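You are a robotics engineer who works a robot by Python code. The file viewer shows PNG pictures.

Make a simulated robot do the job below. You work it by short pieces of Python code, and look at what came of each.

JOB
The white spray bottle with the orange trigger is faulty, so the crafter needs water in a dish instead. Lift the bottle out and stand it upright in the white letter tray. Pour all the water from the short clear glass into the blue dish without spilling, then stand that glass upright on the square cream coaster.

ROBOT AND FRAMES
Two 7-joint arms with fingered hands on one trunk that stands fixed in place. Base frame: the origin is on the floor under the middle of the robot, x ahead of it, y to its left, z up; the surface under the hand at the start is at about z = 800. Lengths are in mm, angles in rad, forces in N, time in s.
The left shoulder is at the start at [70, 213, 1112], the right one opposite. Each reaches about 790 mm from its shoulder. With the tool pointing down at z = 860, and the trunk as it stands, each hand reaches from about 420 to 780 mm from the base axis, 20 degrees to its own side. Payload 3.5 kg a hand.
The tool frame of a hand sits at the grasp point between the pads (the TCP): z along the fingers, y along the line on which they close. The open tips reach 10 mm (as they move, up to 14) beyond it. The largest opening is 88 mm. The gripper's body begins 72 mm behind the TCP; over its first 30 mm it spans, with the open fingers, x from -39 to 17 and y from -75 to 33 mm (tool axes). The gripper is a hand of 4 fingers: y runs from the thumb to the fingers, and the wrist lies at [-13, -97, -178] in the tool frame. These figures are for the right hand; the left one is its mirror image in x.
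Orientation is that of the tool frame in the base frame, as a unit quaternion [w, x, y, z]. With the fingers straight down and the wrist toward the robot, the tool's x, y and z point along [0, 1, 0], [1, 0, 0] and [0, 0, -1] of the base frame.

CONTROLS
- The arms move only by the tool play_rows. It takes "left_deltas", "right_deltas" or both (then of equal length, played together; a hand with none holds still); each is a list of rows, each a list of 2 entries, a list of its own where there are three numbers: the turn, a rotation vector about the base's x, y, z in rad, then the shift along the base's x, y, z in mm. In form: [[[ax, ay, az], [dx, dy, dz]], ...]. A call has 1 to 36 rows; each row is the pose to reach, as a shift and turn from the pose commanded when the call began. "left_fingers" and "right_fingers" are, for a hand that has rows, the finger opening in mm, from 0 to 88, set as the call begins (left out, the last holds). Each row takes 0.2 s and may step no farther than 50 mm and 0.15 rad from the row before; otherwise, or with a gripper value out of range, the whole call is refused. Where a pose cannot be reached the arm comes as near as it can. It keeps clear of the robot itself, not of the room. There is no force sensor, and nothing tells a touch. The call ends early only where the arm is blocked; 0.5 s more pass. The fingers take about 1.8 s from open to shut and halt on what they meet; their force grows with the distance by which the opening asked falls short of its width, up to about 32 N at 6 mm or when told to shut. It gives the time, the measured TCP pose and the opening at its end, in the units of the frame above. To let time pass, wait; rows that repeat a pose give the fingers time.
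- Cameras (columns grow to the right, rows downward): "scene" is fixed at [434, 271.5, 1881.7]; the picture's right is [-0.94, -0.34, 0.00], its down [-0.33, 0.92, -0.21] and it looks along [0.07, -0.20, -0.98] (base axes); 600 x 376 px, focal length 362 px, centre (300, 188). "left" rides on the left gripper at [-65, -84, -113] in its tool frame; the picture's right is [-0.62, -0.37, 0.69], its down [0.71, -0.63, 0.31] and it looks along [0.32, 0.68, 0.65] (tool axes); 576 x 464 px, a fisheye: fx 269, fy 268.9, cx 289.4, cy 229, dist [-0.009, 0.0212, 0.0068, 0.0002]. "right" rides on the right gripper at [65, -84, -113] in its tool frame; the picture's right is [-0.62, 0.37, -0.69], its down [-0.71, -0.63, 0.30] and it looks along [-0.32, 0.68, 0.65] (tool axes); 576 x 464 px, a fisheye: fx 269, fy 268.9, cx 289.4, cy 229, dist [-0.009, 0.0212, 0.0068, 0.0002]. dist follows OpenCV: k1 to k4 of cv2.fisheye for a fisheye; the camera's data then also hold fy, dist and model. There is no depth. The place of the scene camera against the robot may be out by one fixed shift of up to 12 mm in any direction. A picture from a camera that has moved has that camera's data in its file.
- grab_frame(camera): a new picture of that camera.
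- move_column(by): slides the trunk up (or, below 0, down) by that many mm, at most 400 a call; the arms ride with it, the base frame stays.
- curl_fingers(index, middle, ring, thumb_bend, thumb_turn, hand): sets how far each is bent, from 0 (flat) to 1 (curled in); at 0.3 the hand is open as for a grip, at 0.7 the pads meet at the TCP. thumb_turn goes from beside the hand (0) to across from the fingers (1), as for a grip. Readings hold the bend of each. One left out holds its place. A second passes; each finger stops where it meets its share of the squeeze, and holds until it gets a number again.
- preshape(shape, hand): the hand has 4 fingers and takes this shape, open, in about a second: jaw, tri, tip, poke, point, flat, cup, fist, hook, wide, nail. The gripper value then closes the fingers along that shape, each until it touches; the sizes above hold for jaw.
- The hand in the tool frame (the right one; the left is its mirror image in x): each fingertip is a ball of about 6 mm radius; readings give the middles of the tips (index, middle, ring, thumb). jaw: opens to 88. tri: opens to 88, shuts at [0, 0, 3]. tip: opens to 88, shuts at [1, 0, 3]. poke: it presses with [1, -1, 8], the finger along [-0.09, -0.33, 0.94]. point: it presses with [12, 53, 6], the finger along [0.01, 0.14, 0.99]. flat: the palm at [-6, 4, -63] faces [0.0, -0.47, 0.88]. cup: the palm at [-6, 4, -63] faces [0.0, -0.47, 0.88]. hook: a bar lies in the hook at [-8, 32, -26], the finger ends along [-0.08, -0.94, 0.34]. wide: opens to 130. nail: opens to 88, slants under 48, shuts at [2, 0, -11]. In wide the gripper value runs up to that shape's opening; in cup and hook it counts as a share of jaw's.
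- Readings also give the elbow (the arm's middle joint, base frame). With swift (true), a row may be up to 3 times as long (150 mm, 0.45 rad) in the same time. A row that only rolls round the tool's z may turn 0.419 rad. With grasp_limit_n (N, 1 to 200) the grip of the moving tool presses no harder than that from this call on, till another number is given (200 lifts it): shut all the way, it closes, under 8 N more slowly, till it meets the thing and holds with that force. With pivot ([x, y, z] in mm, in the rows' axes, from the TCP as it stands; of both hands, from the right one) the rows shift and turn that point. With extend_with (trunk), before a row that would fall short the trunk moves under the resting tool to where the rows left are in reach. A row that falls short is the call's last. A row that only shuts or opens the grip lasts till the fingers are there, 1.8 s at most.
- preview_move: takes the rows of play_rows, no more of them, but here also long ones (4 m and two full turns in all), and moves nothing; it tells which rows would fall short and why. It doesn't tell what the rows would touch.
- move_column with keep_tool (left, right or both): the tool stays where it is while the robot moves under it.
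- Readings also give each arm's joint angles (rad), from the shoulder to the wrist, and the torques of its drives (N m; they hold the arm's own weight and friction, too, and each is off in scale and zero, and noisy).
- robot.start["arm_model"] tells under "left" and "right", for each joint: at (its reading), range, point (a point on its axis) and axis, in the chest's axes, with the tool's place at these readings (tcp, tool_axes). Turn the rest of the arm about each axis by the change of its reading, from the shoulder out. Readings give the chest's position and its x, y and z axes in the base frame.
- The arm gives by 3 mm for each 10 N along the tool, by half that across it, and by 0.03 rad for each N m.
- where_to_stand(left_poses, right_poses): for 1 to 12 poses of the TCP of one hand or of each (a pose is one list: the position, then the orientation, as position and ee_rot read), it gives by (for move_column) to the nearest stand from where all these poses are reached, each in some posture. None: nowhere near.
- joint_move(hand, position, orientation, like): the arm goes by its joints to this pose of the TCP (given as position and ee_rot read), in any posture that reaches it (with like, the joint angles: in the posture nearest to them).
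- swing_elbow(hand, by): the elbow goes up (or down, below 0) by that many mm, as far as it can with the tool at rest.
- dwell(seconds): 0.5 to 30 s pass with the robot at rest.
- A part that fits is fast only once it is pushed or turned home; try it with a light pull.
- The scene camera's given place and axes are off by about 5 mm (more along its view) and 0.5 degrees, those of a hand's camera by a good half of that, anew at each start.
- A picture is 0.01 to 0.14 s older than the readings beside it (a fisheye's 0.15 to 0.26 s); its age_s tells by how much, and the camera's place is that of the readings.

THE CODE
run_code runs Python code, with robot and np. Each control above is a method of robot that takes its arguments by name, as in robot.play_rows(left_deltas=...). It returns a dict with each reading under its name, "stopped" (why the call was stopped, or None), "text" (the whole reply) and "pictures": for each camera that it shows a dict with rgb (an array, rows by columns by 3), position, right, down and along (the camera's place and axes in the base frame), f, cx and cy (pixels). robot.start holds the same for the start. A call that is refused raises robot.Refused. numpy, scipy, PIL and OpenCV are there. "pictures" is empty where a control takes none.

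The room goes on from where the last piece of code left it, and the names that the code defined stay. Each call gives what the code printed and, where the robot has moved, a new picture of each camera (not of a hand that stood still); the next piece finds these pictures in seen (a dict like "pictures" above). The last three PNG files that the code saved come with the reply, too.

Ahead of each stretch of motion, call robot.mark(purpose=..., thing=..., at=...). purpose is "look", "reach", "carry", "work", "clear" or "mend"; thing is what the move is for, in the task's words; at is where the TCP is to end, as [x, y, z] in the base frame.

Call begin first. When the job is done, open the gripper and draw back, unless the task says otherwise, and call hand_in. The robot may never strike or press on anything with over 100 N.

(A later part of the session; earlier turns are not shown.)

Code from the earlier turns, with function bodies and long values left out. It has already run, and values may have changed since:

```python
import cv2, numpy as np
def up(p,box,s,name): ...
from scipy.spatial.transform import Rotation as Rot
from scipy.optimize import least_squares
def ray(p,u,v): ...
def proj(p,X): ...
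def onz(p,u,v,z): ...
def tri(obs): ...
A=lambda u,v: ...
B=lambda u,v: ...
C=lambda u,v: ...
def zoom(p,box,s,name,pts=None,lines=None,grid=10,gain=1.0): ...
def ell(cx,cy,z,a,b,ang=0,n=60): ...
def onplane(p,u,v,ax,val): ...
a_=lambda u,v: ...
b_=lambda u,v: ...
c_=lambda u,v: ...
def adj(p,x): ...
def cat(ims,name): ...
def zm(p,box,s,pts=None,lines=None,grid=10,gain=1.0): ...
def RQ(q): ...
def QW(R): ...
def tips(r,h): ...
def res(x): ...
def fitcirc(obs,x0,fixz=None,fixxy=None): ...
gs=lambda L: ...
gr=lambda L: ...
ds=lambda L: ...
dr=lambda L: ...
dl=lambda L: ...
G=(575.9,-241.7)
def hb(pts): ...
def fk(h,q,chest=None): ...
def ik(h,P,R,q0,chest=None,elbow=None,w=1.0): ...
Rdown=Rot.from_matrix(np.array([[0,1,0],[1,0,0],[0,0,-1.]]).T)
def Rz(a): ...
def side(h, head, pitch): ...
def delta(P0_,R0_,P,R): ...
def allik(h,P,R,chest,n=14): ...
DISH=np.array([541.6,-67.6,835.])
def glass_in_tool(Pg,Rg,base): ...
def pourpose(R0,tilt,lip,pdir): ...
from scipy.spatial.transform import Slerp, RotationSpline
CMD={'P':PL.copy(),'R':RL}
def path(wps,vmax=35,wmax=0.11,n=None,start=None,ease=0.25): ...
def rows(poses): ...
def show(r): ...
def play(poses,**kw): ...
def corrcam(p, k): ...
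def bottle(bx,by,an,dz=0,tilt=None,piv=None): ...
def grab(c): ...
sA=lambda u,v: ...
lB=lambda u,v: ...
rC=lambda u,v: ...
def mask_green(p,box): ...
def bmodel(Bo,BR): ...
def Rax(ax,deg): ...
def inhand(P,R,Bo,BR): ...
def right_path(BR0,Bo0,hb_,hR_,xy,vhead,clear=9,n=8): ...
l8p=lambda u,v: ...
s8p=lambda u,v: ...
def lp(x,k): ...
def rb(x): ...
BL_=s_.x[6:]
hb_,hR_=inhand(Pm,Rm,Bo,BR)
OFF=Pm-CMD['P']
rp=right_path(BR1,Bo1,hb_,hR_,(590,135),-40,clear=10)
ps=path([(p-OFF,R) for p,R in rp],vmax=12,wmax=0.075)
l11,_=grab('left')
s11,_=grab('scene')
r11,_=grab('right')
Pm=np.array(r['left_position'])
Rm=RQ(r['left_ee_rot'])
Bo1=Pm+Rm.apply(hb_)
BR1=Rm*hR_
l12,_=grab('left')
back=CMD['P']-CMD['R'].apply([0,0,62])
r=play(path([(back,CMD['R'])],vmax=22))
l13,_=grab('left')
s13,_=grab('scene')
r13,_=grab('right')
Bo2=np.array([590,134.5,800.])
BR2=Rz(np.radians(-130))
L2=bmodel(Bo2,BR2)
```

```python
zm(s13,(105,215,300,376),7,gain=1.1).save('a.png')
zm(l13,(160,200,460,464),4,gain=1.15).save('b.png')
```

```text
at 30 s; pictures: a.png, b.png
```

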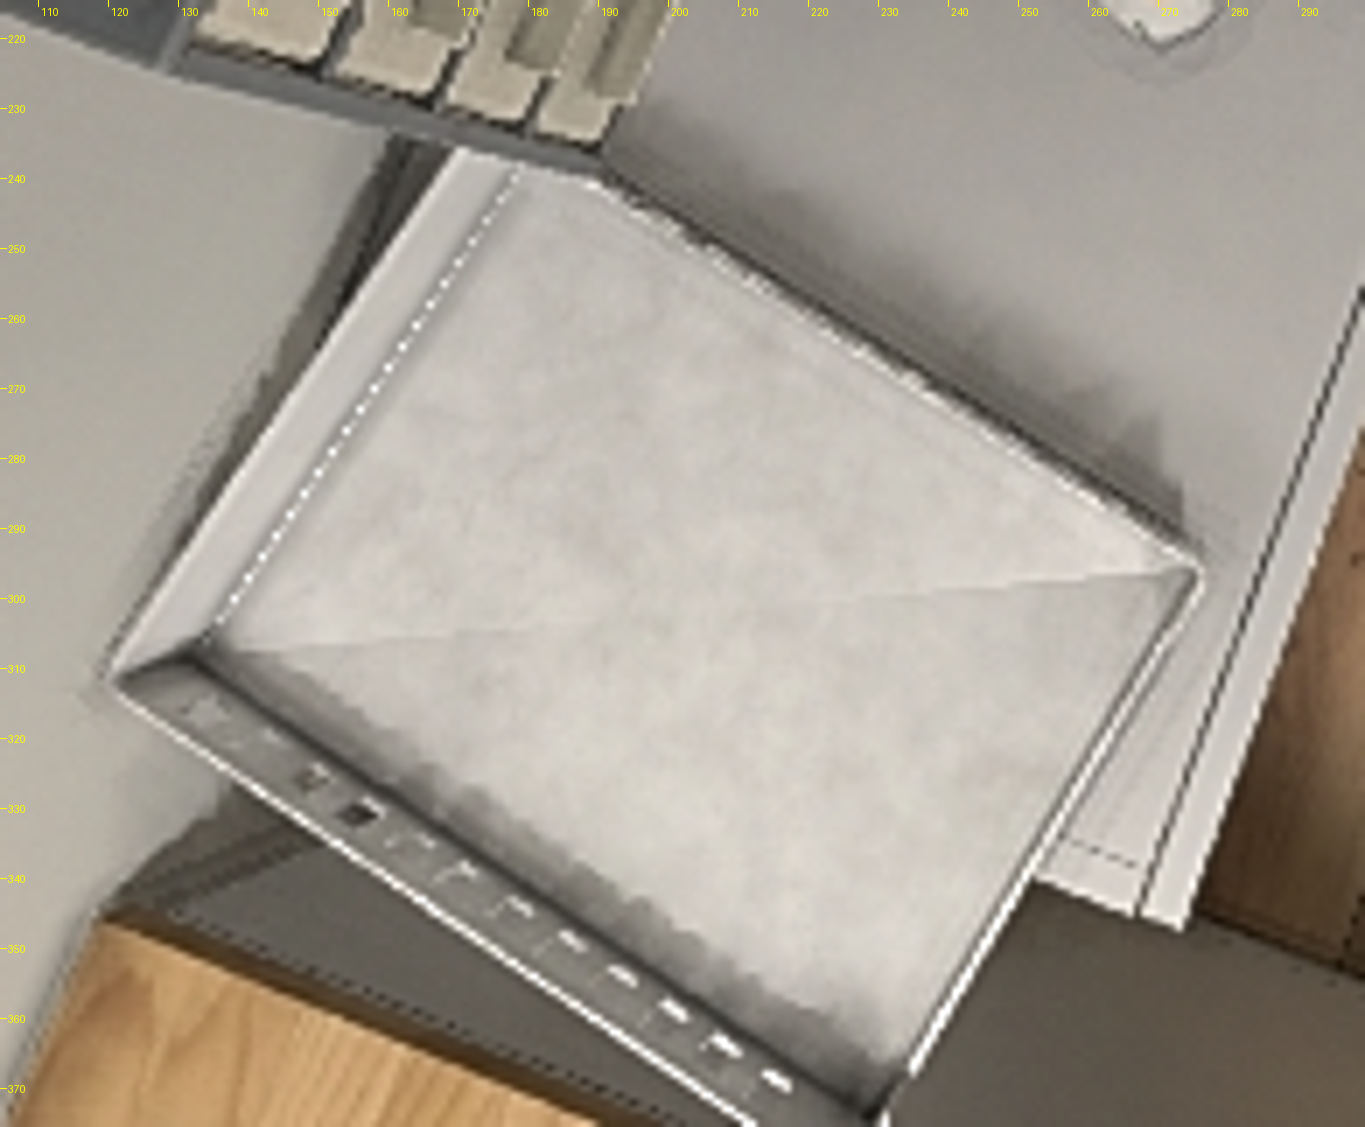

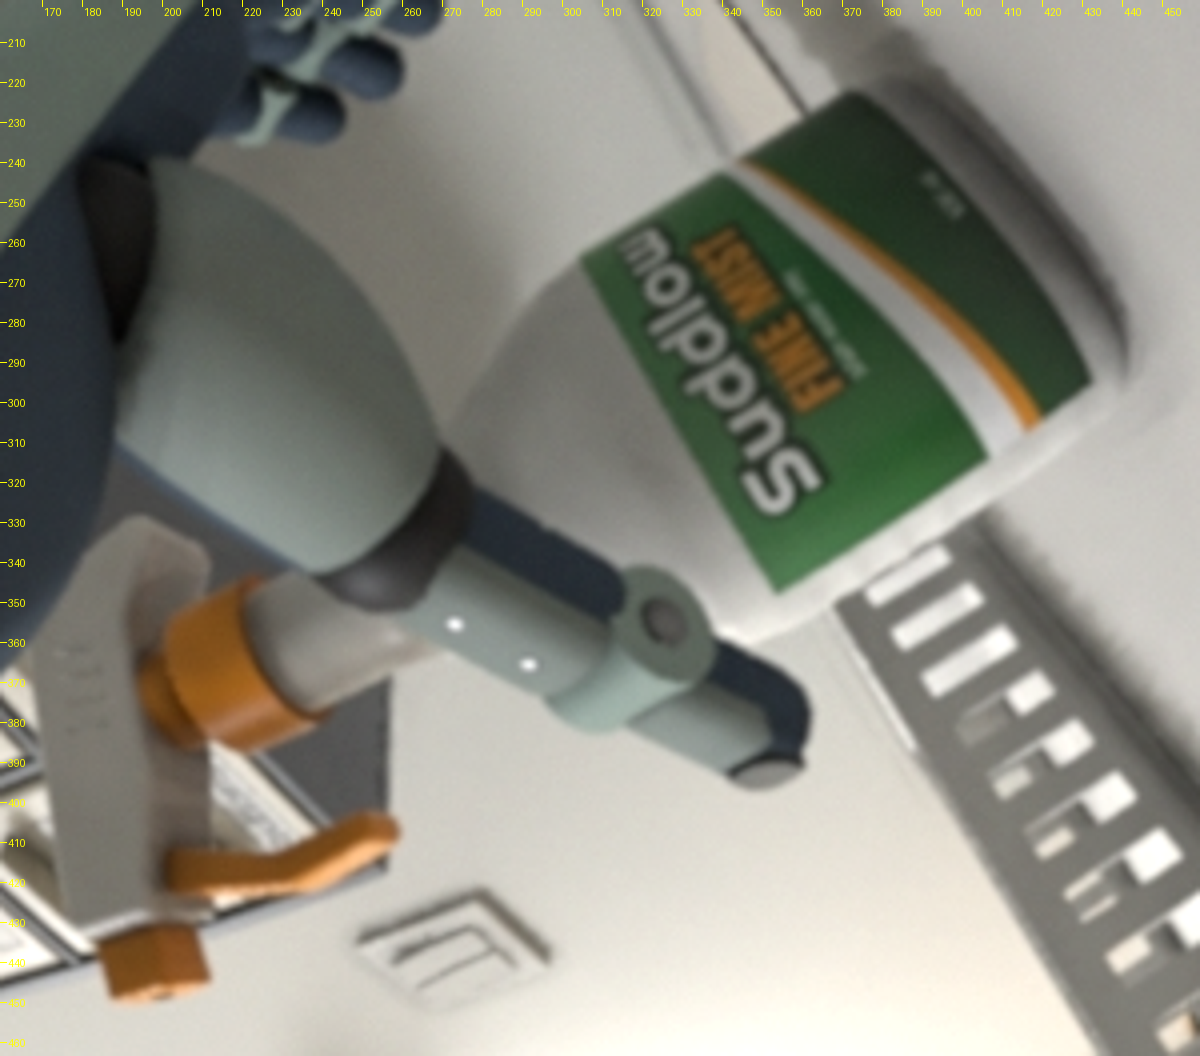

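```python
q_=lambda u,v:(160+u/4-.5,200+v/4-.5)
ob={'TL':q_(580,258),'TR':q_(778,594),'BL':q_(855,90),'BR':q_(1093,382),'trig':q_(388,831),'col':q_(238,668)}
def rb(x):
    R=Rz(x[2]); o=np.r_[x[:2],800+x[3]]
    return np.r_[np.concatenate([proj(l13,R.apply(lp(BL_,k))+o)[0]-ob[k] for k in ob]),x[3]/2]
s_=least_squares(rb,[590,135,np.radians(-130),0]); print(s_.x,np.degrees(s_.x[2]),np.std(s_.fun))
Bo2=np.r_[s_.x[:2],800]; BR2=Rz(s_.x[2])
t_=lambda u,v:(105+u/7-.5,215+v/7-.5)
FR=onz(s13,*t_(1203,568),864); BLc=onz(s13,*t_(106,684),864); W2=onz(s13,*t_(600,182),864); print(FR,BLc,W2,np.degrees(np.arctan2(*(W2-FR)[1::-1])))
# ---- collision model
def hand_spheres(op):
    S_=[]; h=op/2; zt=3-max(0,op-88)*0.33
    for x in(-5,9,23):
        for a,b in(([x,25,-62],[x,h+8 if op>50 else 32,-28+(zt-3)*.5]),([x,h+8 if op>50 else 32,-28+(zt-3)*.5],[x,h+6,zt])):
            for t in np.linspace(0,1,5): S_.append(np.r_[np.array(a)*(1-t)+np.array(b)*t,8])
    for a,b in(([0,-35,-78,19],[0,-max(h*.75+8,30),-38,13]),([0,-max(h*.75+8,30),-38,11],[0,-h-6,zt,8])):
        for t in np.linspace(0,1,5): S_.append(np.array(a)*(1-t)+np.array(b)*t)
    for x in(0,22):
        for y,z in((15,-70),(-5,-88),(-25,-100)): S_.append([x,y,z,19])
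    for t,rr in((0,38),(.25,40),(.5,42),(.75,44),(1,46)): S_.append(np.r_[np.array([13,-55,-123])*(1-t)+np.array([13,-97,-178])*t,rr])
    S_+=[[-68,-88,-118,24],[-45,-86,-122,12],[-55,-100,-138,12]]
    return np.array(S_,float)
def d_box(X,c,half,ang=0):
    q=np.abs(Rz(-ang).apply(X-np.array(c)))-np.array(half); return np.linalg.norm(np.maximum(q,0),axis=1)+np.minimum(q.max(1),0)
def d_cyl(X,c,r,z0,z1):
    q=np.c_[np.linalg.norm(X[:,:2]-np.array(c[:2]),axis=1)-r,np.abs(X[:,2]-(z0+z1)/2)-(z1-z0)/2]; return np.linalg.norm(np.maximum(q,0),axis=1)+np.minimum(q.max(1),0)
from scipy.spatial import cKDTree
def bottle_pts():
    w=np.arange(0,182,4.); a=np.interp(w,[0,75,110,145,162,164,182],[27,27,21,13,13,16,16]); b=np.interp(w,[0,75,110,145,162,164,182],[43,43,31,15,13,16,16])
    P=[ell(0,0,wi,ai,bi,n=50) for wi,ai,bi in zip(w,a,b)]
    P.append(np.array([[u,v,z] for u in(-11,0,11) for v in np.arange(-60,41,4.) for z in np.arange(190,227,6.)]))
    P.append(np.array([[u,-40,z] for u in(-6,6) for z in np.arange(150,195,4.)]))
    return np.concatenate(P)
BP=bottle_pts()
def tray_parts(c,ang):
    f=lambda x,y,z:np.r_[c[:2],0]+Rz(ang).apply([x,y,z])
    return {'trayR':lambda X:d_box(X,f(0,-126,832),[170,1.5,32],ang),'trayL':lambda X:d_box(X,f(0,126,832),[170,1.5,32],ang),'trayB':lambda X:d_box(X,f(168.5,0,832),[1.5,127,32],ang),'trayF':lambda X:d_box(X,f(-168.5,0,814),[1.5,127,14],ang)}
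def world(bot=None,tray=None,glass=True):
    W={'table':lambda X:d_box(X,[640,103,400],[211,400,400]),'cab':lambda X:d_box(X,[765,102,1200],[86,198,149]),'wallB':lambda X:848-X[:,0],'wallR':lambda X:X[:,1]+385,
       'dish':lambda X:d_cyl(X,DISH,55,800,836),'brush':lambda X:d_cyl(X,[745,-175],50,800,1010)}
    if glass: W['glass']=lambda X:d_cyl(X,G,39.5,800,893)
    if bot is not None:
        T=cKDTree(bot[1].apply(BP)+bot[0]); W['bottle']=lambda X:T.query(X)[0]
    if tray is not None: W.update(tray_parts(*tray))
    return W
def check(poses,ops,W,extra=None):
    ops=np.broadcast_to(ops,len(poses)); best={}
    for i,((p,R),op) in enumerate(zip(poses,ops)):
        H=hand_spheres(op); X=R.apply(H[:,:3])+p
        for k,f in W.items():
            d=f(X)-H[:,3]; j=d.argmin()
            if k not in best or d[j]<best[k][0]: best[k]=(round(float(d[j]),1),i,H[j,:3].round().tolist())
    print({k:v for k,v in best.items() if v[0]<70})
TA=np.radians(-10.8); TC=(FR+BLc)/2; print(TC)
TC0=np.array([651,384.,864])
def on_tray(c,ang,x,y,z,lean=18):
    return np.r_[c[:2],0]+Rz(ang).apply([x,y,z]), Rz(ang+np.radians(3))*Rax([1,0,0],-lean)*Rdown
Pa,Ra=on_tray(TC,TA,-20,-126+32,843)
OFF=np.array([-1.8,-0.3,1.5])
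wps=[([490,85,925],Slerp([0,1],Rot.concatenate([CMD['R'],Ra]))(0.25)),([445,200,960],Slerp([0,1],Rot.concatenate([CMD['R'],Ra]))(0.65)),([540,365,925],Ra),(Pa+[0,8,45]-OFF,Ra),(Pa-OFF,Ra)]
ps=path(wps,vmax=36,wmax=0.11); print(len(ps))
check(ps,np.maximum(60,118-np.arange(len(ps))*9),world((Bo2,BR2),(TC,TA)))
print(robot.preview_move(left_deltas=rows(ps))['text'])
```

```text
[587.848 138.15   -2.244   1.645] -128.56500289818845 0.7772405950037439
[470.646 362.659 864.   ] [848.918 546.715 864.   ] [748.518 307.403 864.   ] -11.246944955156014
[659.782 454.687 864.   ]
25
{'table': (23.5, 24, [23.0, 36.0, 3.0]), 'dish': (65.3, 0, [-5.0, 56.0, -40.0]), 'bottle': (39.1, 3, [23.0, 52.0, 2.0]), 'trayR': (19.3, 24, [-5.0, 36.0, 3.0])}
every row is in reach
left fingertips at the last pose, as now bent (base frame): [[687.0, 355.0, 852.0], [689.0, 368.0, 845.0], [692.0, 381.0, 844.0], [558.0, 377.0, 850.0]]
at 30 s; pictures: scene
```

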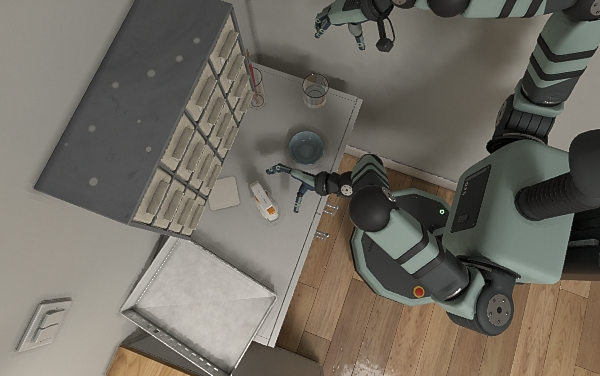

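```python
robot.mark(purpose='mend',thing='white letter tray',at=Pa.round().tolist())
r=play(ps,left_fingers=66)
l14,_=grab('left'); s14,_=grab('scene')
def tray_lines(c,ang):
    f=lambda L:np.r_[c[:2],0]+Rz(ang).apply(np.array(L,float))
    def seg(a,b): return f(np.linspace(a,b,20))
    return [(seg([-169,-127,864],[169,-127,864]),'red'),(seg([169,-127,864],[169,127,864]),'red'),(seg([169,127,864],[-169,127,864]),'red'),(seg([-169,-127,802],[169,-127,802]),'blue')]
cat([zm(l14,(100,100,560,464),2,lines=tray_lines(TC,TA),pts=tips(r,'left'),gain=1.0),zm(s14,(105,170,335,376),4,lines=tray_lines(TC,TA)+tray_lines(TC0,0),pts=tips(r,'left'),gain=1.1)],'a.png')
```

```text
stopped None t 35.0
  position [621.4, 364.6, 842.6]
  ee_rot [0.103, 0.744, 0.649, -0.118]
  grip_width 66.3
  bend [0.4, 0.4, 0.39, 0.4, 0.99]
  fingertips [[-4.9, 39.2, 3.3], [9.3, 38.7, 3.2], [23.1, 39.7, 0.7], [0.0, -40.4, 3.4]]
  joint angles [1.843, 0.869, 0.709, 1.129, 0.241, -0.461, -0.946]
  joint torques [13.89, -1.98, 4.3, -2.14, -0.97, -0.02, 0.01]
  elbow [272.9, 426.9, 1146.6]
  chest [3.6, 1.0, 1111.0]  right [519.9, -210.1, 1181.6]
  err [-2.922 -1.8    1.1  ] [-0.03  -0.002 -0.002]
at 35 s; pictures: scene, left, a.png
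```

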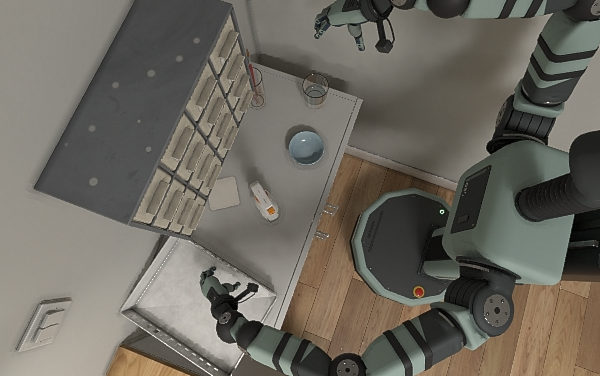

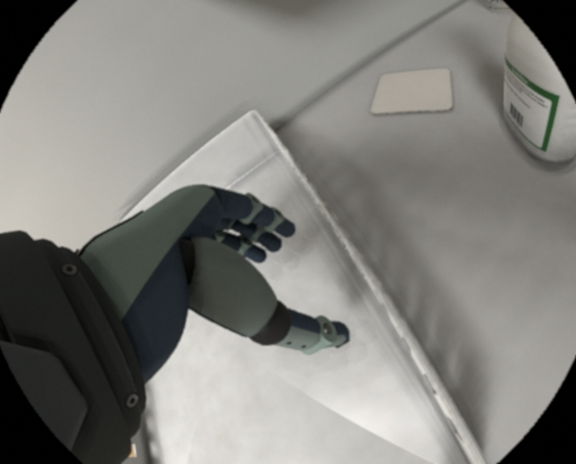

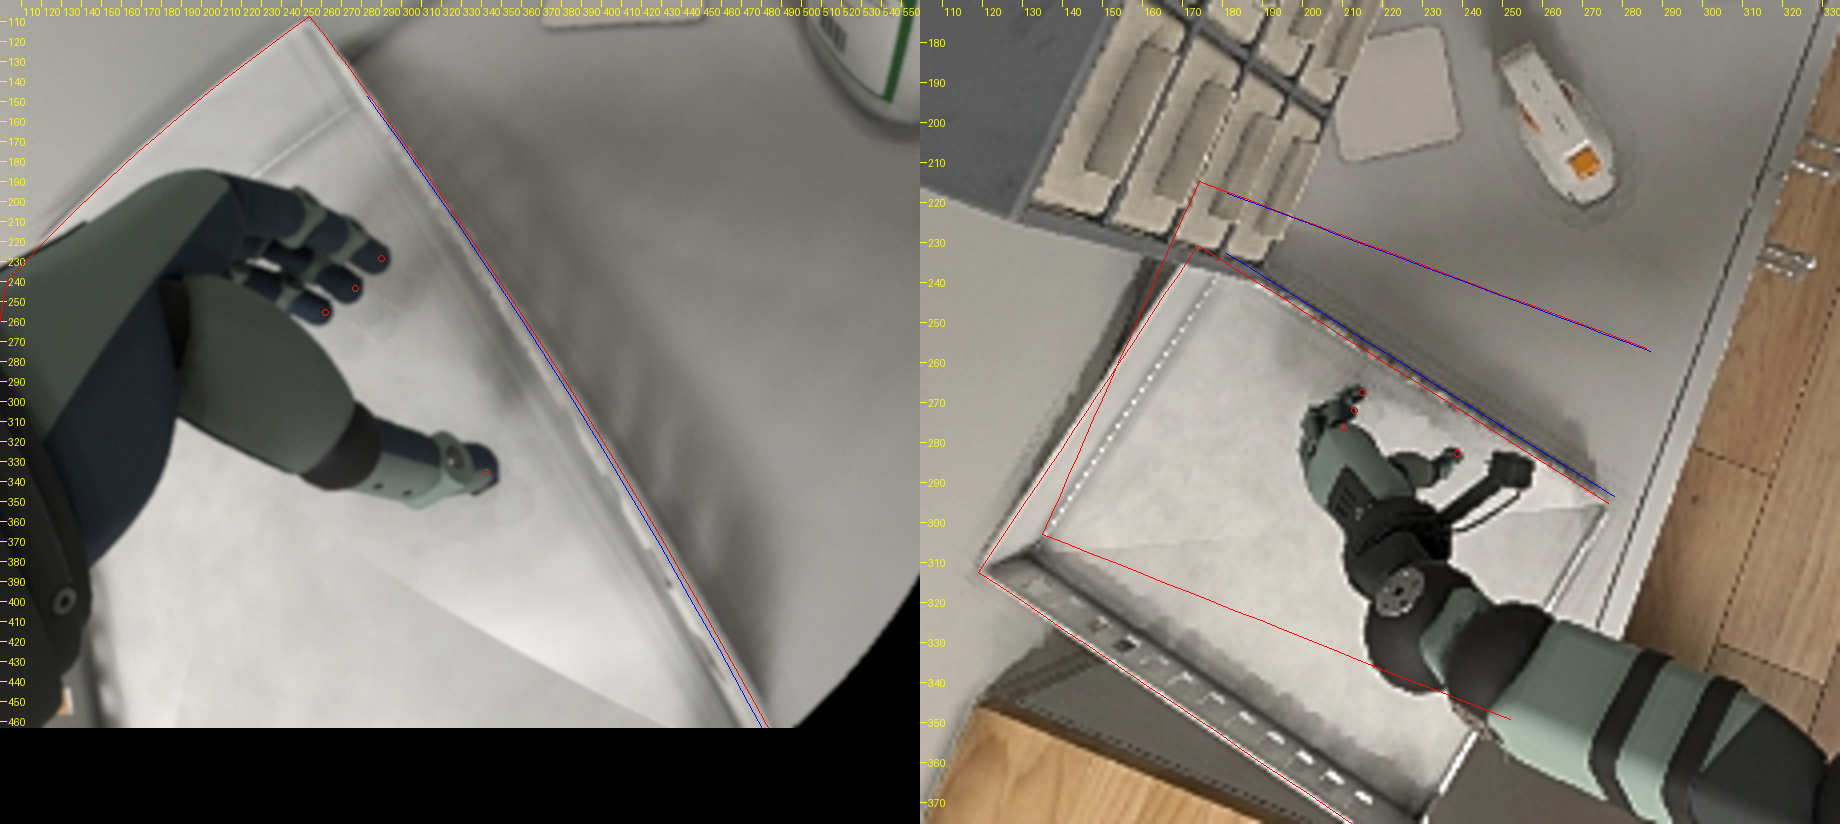

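```python
OFF=np.array([-2.2,-0.8,1.3])
wps=[]
for s in (0,.33,.66,1):
    p,R=on_tray(TC*(1-s)+TC0*s,TA*(1-s),-20,-114.5,843); wps.append((p-OFF,R))
ps=path(wps,vmax=11,wmax=0.05); print(len(ps))
check(ps,66,world((Bo2,BR2)))
robot.mark(purpose='mend',thing='white letter tray',at=(wps[-1][0]+OFF).round().tolist())
r=play(ps)
l15,_=grab('left'); s15,_=grab('scene')
cat([zm(l15,(100,100,560,464),2,lines=tray_lines(TC0,0),pts=tips(r,'left'),gain=1.0),zm(s15,(105,170,335,376),4,lines=tray_lines(TC0,0),pts=tips(r,'left'),gain=1.1)],'a.png')
```

```text
12
{'table': (23.6, 0, [23.0, 39.0, 3.0]), 'bottle': (31.5, 11, [-68.0, -88.0, -118.0])}
stopped None t 38.5
  position [631.4, 269.4, 841.3]
  ee_rot [0.116, 0.682, 0.714, -0.109]
  grip_width 65.9
  bend [0.4, 0.4, 0.39, 0.4, 0.99]
  fingertips [[-4.9, 39.2, 3.3], [9.3, 38.7, 3.2], [23.1, 39.7, 0.7], [0.0, -40.4, 3.4]]
  joint angles [1.864, 0.785, 0.803, 1.398, 0.365, -0.054, -0.684]
  joint torques [14.84, -1.97, 5.29, -1.66, -0.91, 0.06, 0.03]
  elbow [290.7, 409.2, 1157.7]
  chest [3.2, 0.6, 1113.4]  right [520.1, -210.4, 1181.5]
  err [-1.8 -0.9 -0.4] [-0.308 -0.163 -0.35 ]
at 39 s; pictures: scene, left, a.png
```

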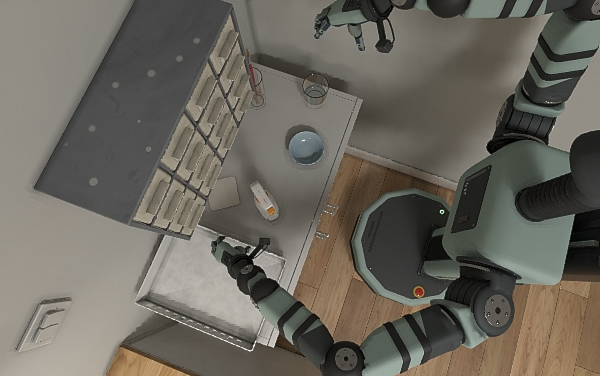

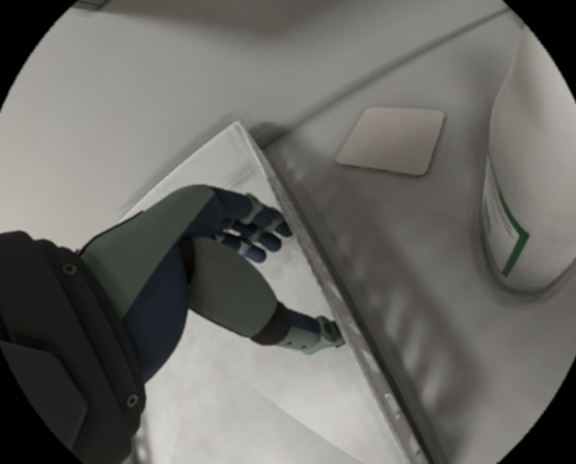

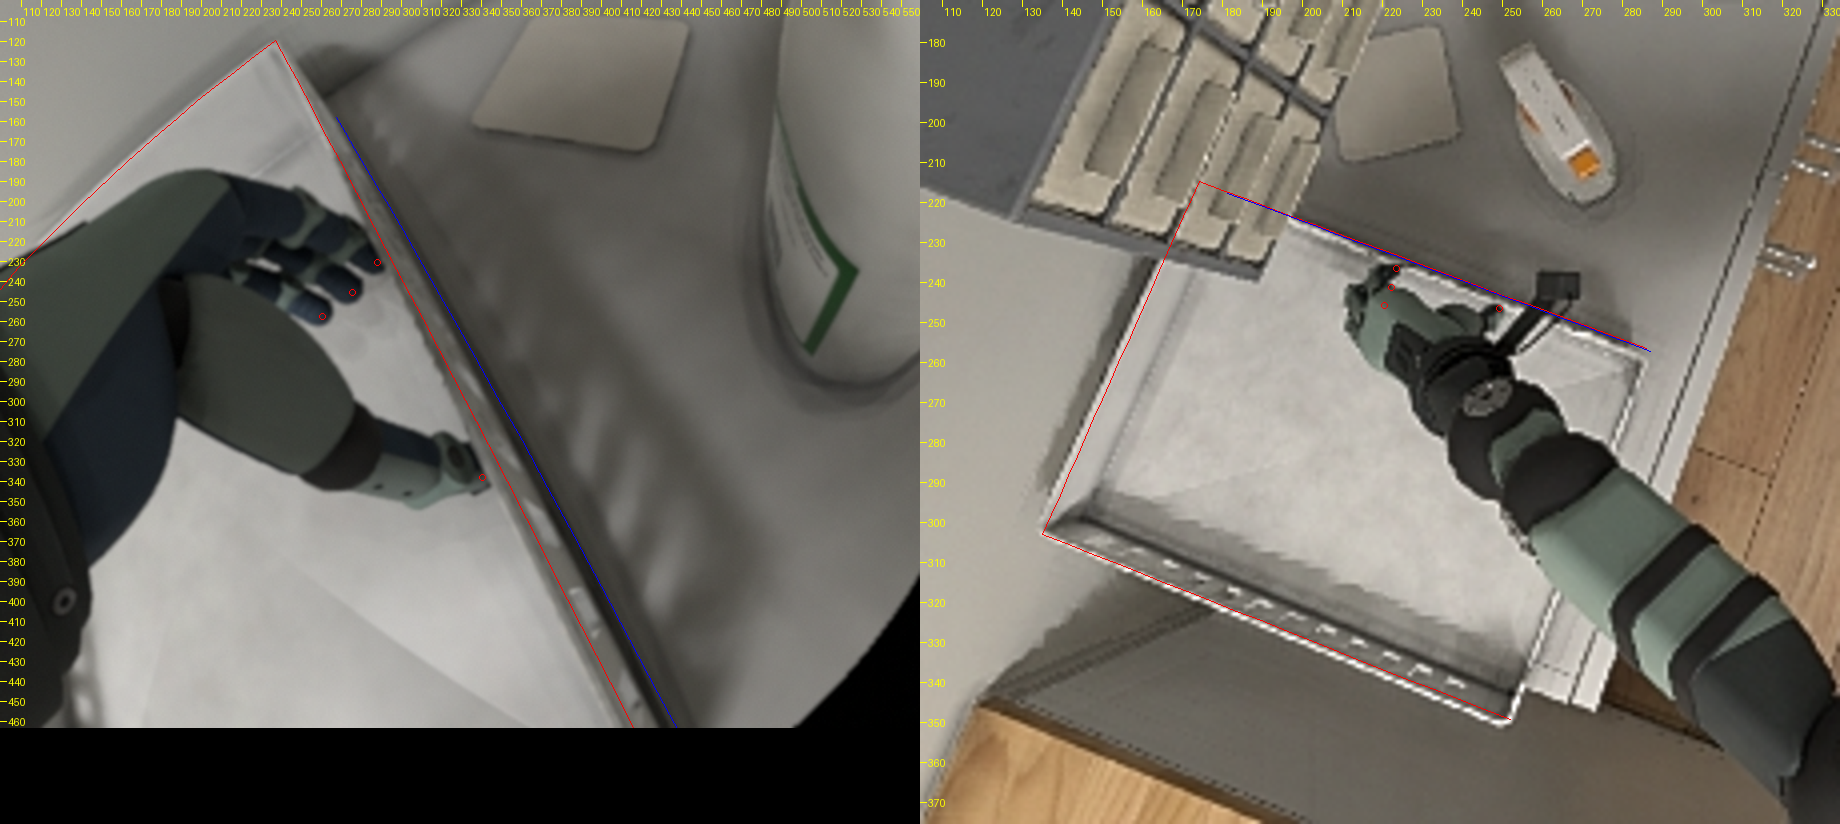

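```python
TC1=np.array([652,386.,864]); W=world((Bo2,BR2),(TC1,-0.005))
hd=np.degrees(BR2.as_rotvec()[2])+90
Rb3=side('left',hd,22); hz=np.array([np.cos(np.radians(hd)),np.sin(np.radians(hd)),0])
Pb3=Bo2+[0,0,62]+hz*3
OFF=np.array([-1.8,-0.7,1.0])
sl=Slerp([0,1],Rot.concatenate([CMD['R'],Rb3]))
pre=Pb3-Rb3.apply([0,0,72])
wps=[(CMD['P']+[-3,14,22],CMD['R']),([590,292,915],sl(0.2)),([505,245,930],sl(0.8)),(pre-OFF,Rb3)]
ps=path(wps,vmax=32,wmax=0.11); print(len(ps),hd)
check(ps[1:],88,W); check([(p+OFF,R) for p,R in path([(Pb3-OFF,Rb3)],start=ps[-1])],88,W)
Rb4=side('left',-28,22); Pb4=np.array([605,378,868.])
print(robot.preview_move(left_deltas=rows(ps+[(Pb3,Rb3),(Pb3+[0,0,82],Rb3),(Pb4+[0,0,78],Rb4),(Pb4,Rb4),(Pb4-Rb4.apply([0,0,85]),Rb4)]))['text'])
```

```text
18 -38.56500289818845
{'table': (36.1, 0, [23.0, 50.0, 3.0]), 'bottle': (34.7, 16, [0.0, -50.0, 3.0]), 'trayR': (6.1, 0, [0.0, -50.0, 3.0]), 'trayF': (51.4, 16, [22.0, 15.0, -70.0])}
{'table': (31.6, 2, [23.0, 50.0, 3.0]), 'bottle': (5.9, 2, [0.0, 15.0, -70.0]), 'trayR': (23.3, 0, [23.0, 52.0, -28.0]), 'trayF': (53.4, 0, [22.0, 15.0, -70.0])}
every row is in reach
left fingertips at the last pose, as now bent (base frame): [[556.0, 447.0, 904.0], [552.0, 449.0, 891.0], [545.0, 454.0, 880.0], [518.0, 378.0, 900.0]]
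at 39 s; pictures: scene
```

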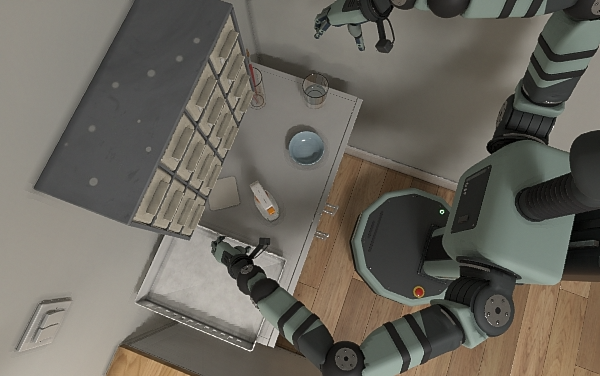

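```python
robot.mark(purpose='reach',thing='white spray bottle',at=Pb3.round().tolist())
r=play(ps,left_fingers=88)
l16,_=grab('left'); s16,_=grab('scene')
L2=bmodel(Bo2,BR2)
cat([zm(l16,(130,130,500,464),3,lines=L2,pts=tips(r,'left'),gain=1.1),zm(s16,(225,160,345,290),6,lines=L2+tray_lines(TC0,0),pts=tips(r,'left'),gain=1.15)],'a.png')
```

```text
stopped None t 42.5
  position [538.7, 178.6, 889.0]
  ee_rot [0.528, 0.272, 0.783, -0.185]
  grip_width 82.0
  bend [0.3, 0.3, 0.3, 0.35, 0.97]
  fingertips [[-5.2, 48.9, 1.9], [9.7, 50.6, 2.9], [23.2, 50.7, -1.0], [-0.2, -50.0, 1.5]]
  joint angles [1.501, 0.869, 0.733, 2.159, -1.1, 1.115, -0.735]
  joint torques [10.59, 0.33, 4.47, 1.35, -0.97, -0.36, -0.08]
  elbow [273.4, 424.5, 1072.9]
  chest [2.5, 0.4, 1111.9]  right [521.3, -212.1, 1182.2]
  err [-1.097  0.004  1.028] [-0.133  0.061  0.157]
at 43 s; pictures: scene, left, a.png
```

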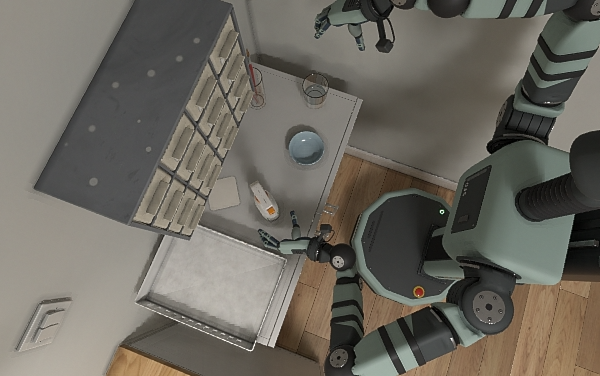

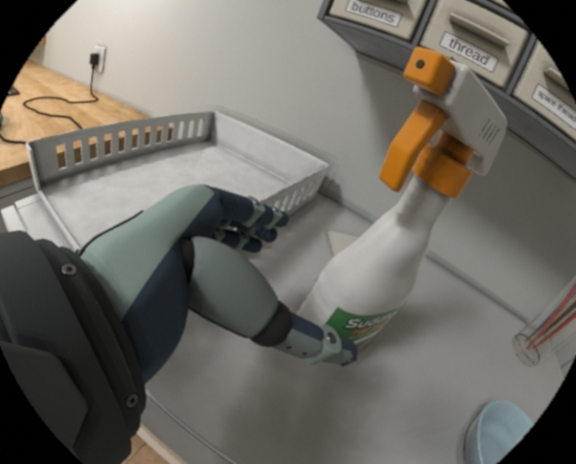

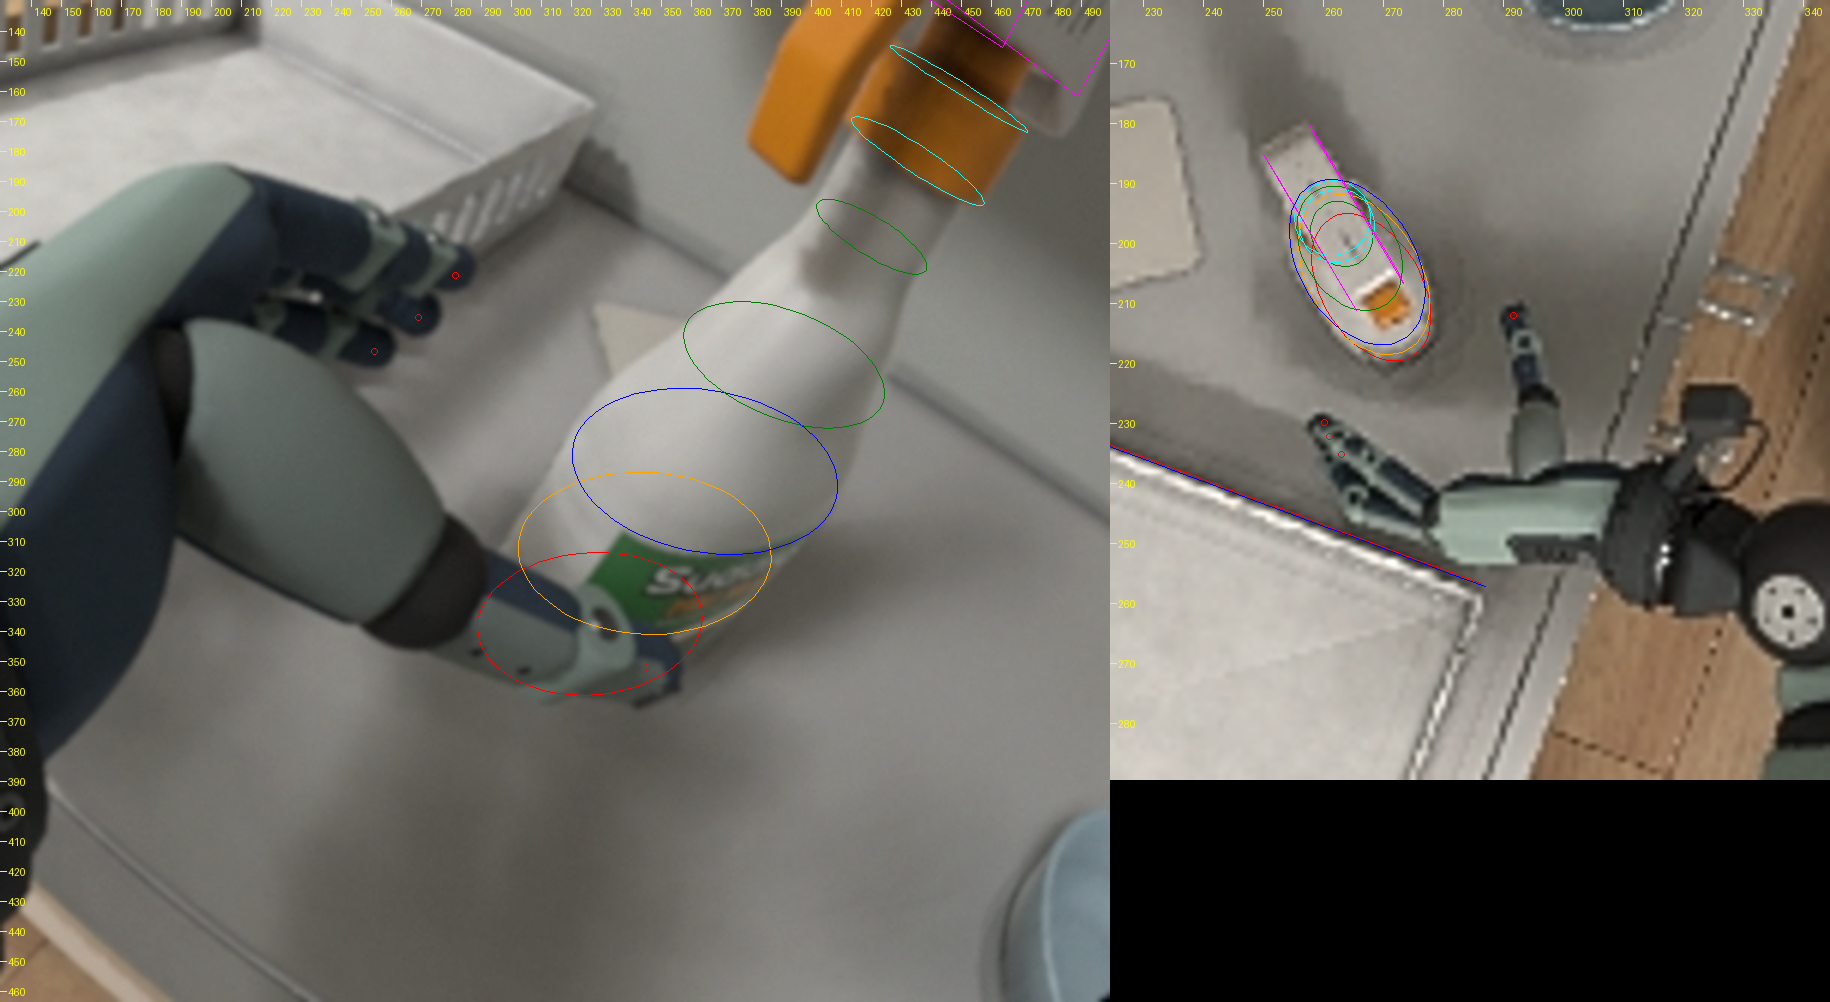

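```python
OFF=np.array([-1.3,-0.3,1.0])
r=play(path([(Pb3-OFF,Rb3)],vmax=20))
print('true err',np.array(r['left_position'])-Pb3)
r=play([(CMD['P'],CMD['R'])]*3,left_fingers=0)
l17,_=grab('left'); s17,_=grab('scene')
cat([zm(l17,(130,30,500,464),2,lines=L2,pts=tips(r,'left'),gain=1.1),zm(s17,(225,160,345,290),6,lines=L2+tray_lines(TC0,0),pts=tips(r,'left'),gain=1.15)],'a.png')
```

```text
stopped None t 46.2
  position [589.9, 135.2, 861.5]
  ee_rot [0.529, 0.272, 0.783, -0.185]
  grip_width 82.0
  bend [0.3, 0.3, 0.3, 0.35, 0.97]
  fingertips [[-5.2, 48.9, 1.9], [9.7, 50.6, 2.9], [23.2, 50.7, -1.0], [-0.2, -50.0, 1.5]]
  joint angles [1.403, 0.726, 0.944, 1.911, -0.705, 1.138, -0.414]
  joint torques [12.26, 0.96, 5.19, 1.31, -0.91, -0.12, 0.01]
  elbow [301.8, 388.9, 1056.7]
  chest [2.8, 0.1, 1111.8]  right [521.4, -212.3, 1182.1]
  err [-1.594 -1.379  0.5  ] [-0.164 -0.029  0.178]
true err [-0.294 -1.079 -0.5  ]
stopped None t 49.0
  position [590.1, 135.4, 861.5]
  ee_rot [0.528, 0.273, 0.783, -0.183]
  grip_width 35.9
  bend [0.51, 0.51, 0.51, 0.55, 1.0]
  fingertips [[-5.2, 26.5, 2.8], [9.6, 27.0, 2.7], [23.1, 27.6, -0.3], [0.3, -29.0, 3.5]]
  joint angles [1.405, 0.726, 0.946, 1.909, -0.7, 1.136, -0.414]
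  joint torques [12.43, 1.03, 5.91, 0.68, -1.12, -0.37, 0.09]
  elbow [298.0, 389.0, 1056.9]
  chest [2.7, 0.3, 1111.7]  right [521.3, -212.0, 1182.2]
  err [-1.394 -1.179  0.5  ] [ 0.107 -0.023  0.188]
at 49 s; pictures: scene, left, a.png
```

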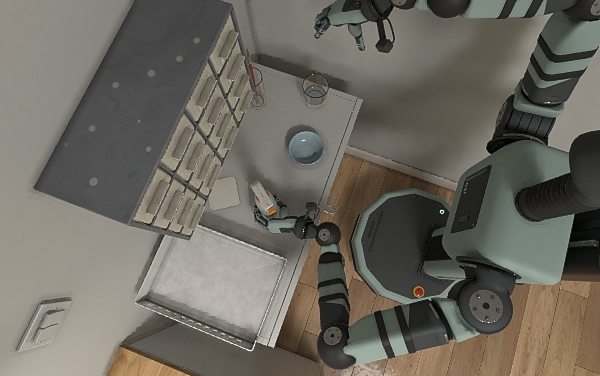

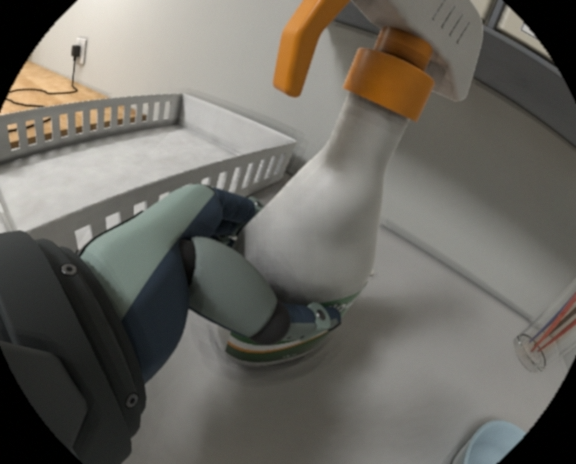

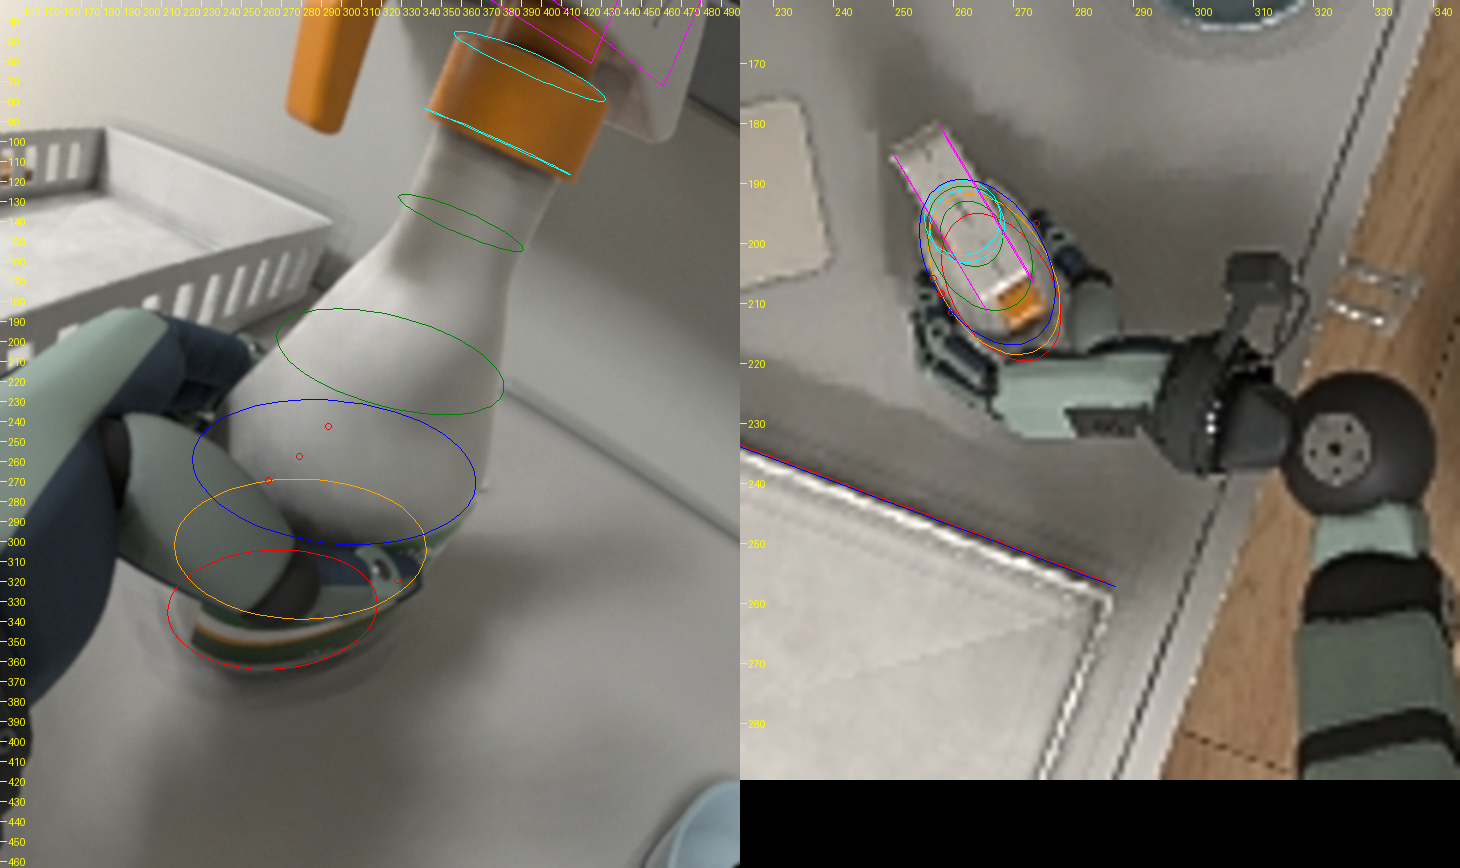

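```python
Pm=np.array(r['left_position']); Rm=RQ(r['left_ee_rot'])
hb_,hR_=inhand(Pm,Rm,Bo2+[0.8,0,0],BR2)
def mask_or(p,box):
    a=p['rgb'][box[1]:box[3],box[0]:box[2]].astype(float); m=(a[...,0]>a[...,2]*2.2)&(a[...,0]>70); v,u=np.nonzero(m); return np.round([u.mean()+box[0],v.mean()+box[1]],2),len(u)
robot.mark(purpose='carry',thing='white spray bottle',at=[605,378,866])
r=play(path([(CMD['P']+[0,0,14],CMD['R'])],n=4))
l18,_=grab('left')
print(mask_or(l17,(340,20,450,130)),mask_or(l18,(340,20,450,130)),mask_green(l17,(210,310,330,375)),mask_green(l18,(210,310,330,375)))
```

```text
stopped None t 50.3
  position [589.7, 136.2, 875.2]
  ee_rot [0.529, 0.273, 0.782, -0.184]
  grip_width 35.7
  bend [0.51, 0.51, 0.51, 0.55, 1.0]
  fingertips [[-5.2, 26.5, 2.8], [9.6, 27.0, 2.7], [23.1, 27.6, -0.3], [0.3, -29.0, 3.5]]
  joint angles [1.424, 0.756, 0.979, 1.946, -0.644, 1.148, -0.4]
  joint torques [14.78, 0.52, 7.4, 1.37, -1.81, -0.37, 0.19]
  elbow [297.3, 398.2, 1061.8]
  chest [4.4, 0.8, 1112.7]  right [520.8, -212.6, 1181.3]
  err [-1.794 -0.379  0.2  ] [-0.036 -0.142  0.117]
(array([394.26,  76.64]), 4613) (array([389.76,  75.81]), 4936) (array([246.14, 341.83]), 66) (array([249.74, 343.12]), 78)
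at 50 s; pictures: scene, left
```

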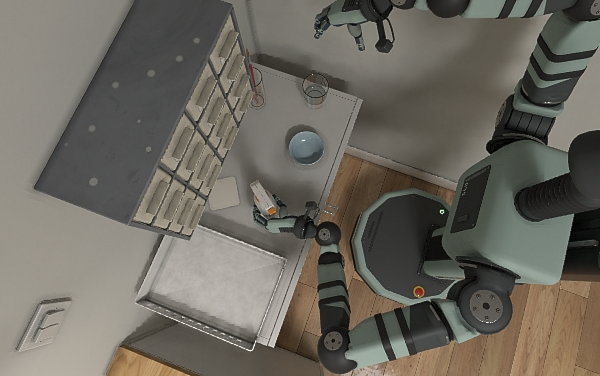

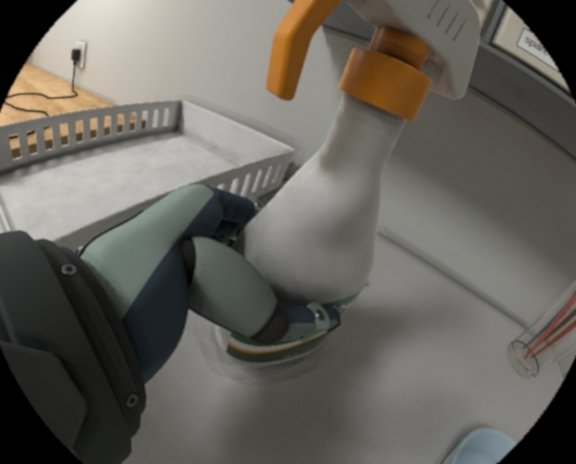

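```python
r=robot.dwell(seconds=1.0); show(r)
l19,_=grab('left'); s19,_=grab('scene'); r19,_=grab('right')
print(mask_or(l18,(335,20,450,130)),mask_or(l19,(335,20,450,130)),mask_or(l17,(335,20,450,130)))
Pm=np.array(r['left_position']); Rm=RQ(r['left_ee_rot']); L2=bmodel(Pm+Rm.apply(hb_),Rm*hR_)
cat([zm(l19,(130,0,500,464),2,lines=L2,gain=1.1),zm(s19,(235,165,300,235),8,lines=L2,gain=1.15),zm(r19,(0,10,110,180),4,lines=L2,gain=1.3)],'a.png')
```

```text
stopped None t 51.3
  position [589.7, 135.7, 875.4]
  ee_rot [0.529, 0.273, 0.782, -0.184]
  grip_width 35.7
  bend [0.51, 0.51, 0.51, 0.55, 1.0]
  fingertips [[-5.2, 26.5, 2.8], [9.6, 27.0, 2.7], [23.1, 27.6, -0.3], [0.3, -29.0, 3.5]]
  joint angles [1.424, 0.754, 0.979, 1.946, -0.644, 1.148, -0.4]
  joint torques [14.54, 0.48, 7.1, 1.32, -1.91, -0.41, 0.15]
  elbow [296.2, 398.9, 1060.1]
  chest [4.4, 0.8, 1112.7]  right [520.7, -212.6, 1181.2]
  err [-1.794 -0.879  0.4  ] [-0.036 -0.142  0.117]
(array([389.76,  75.81]), 4936) (array([390.25,  76.25]), 4878) (array([394.26,  76.64]), 4613)
at 51 s; pictures: scene, a.png
```

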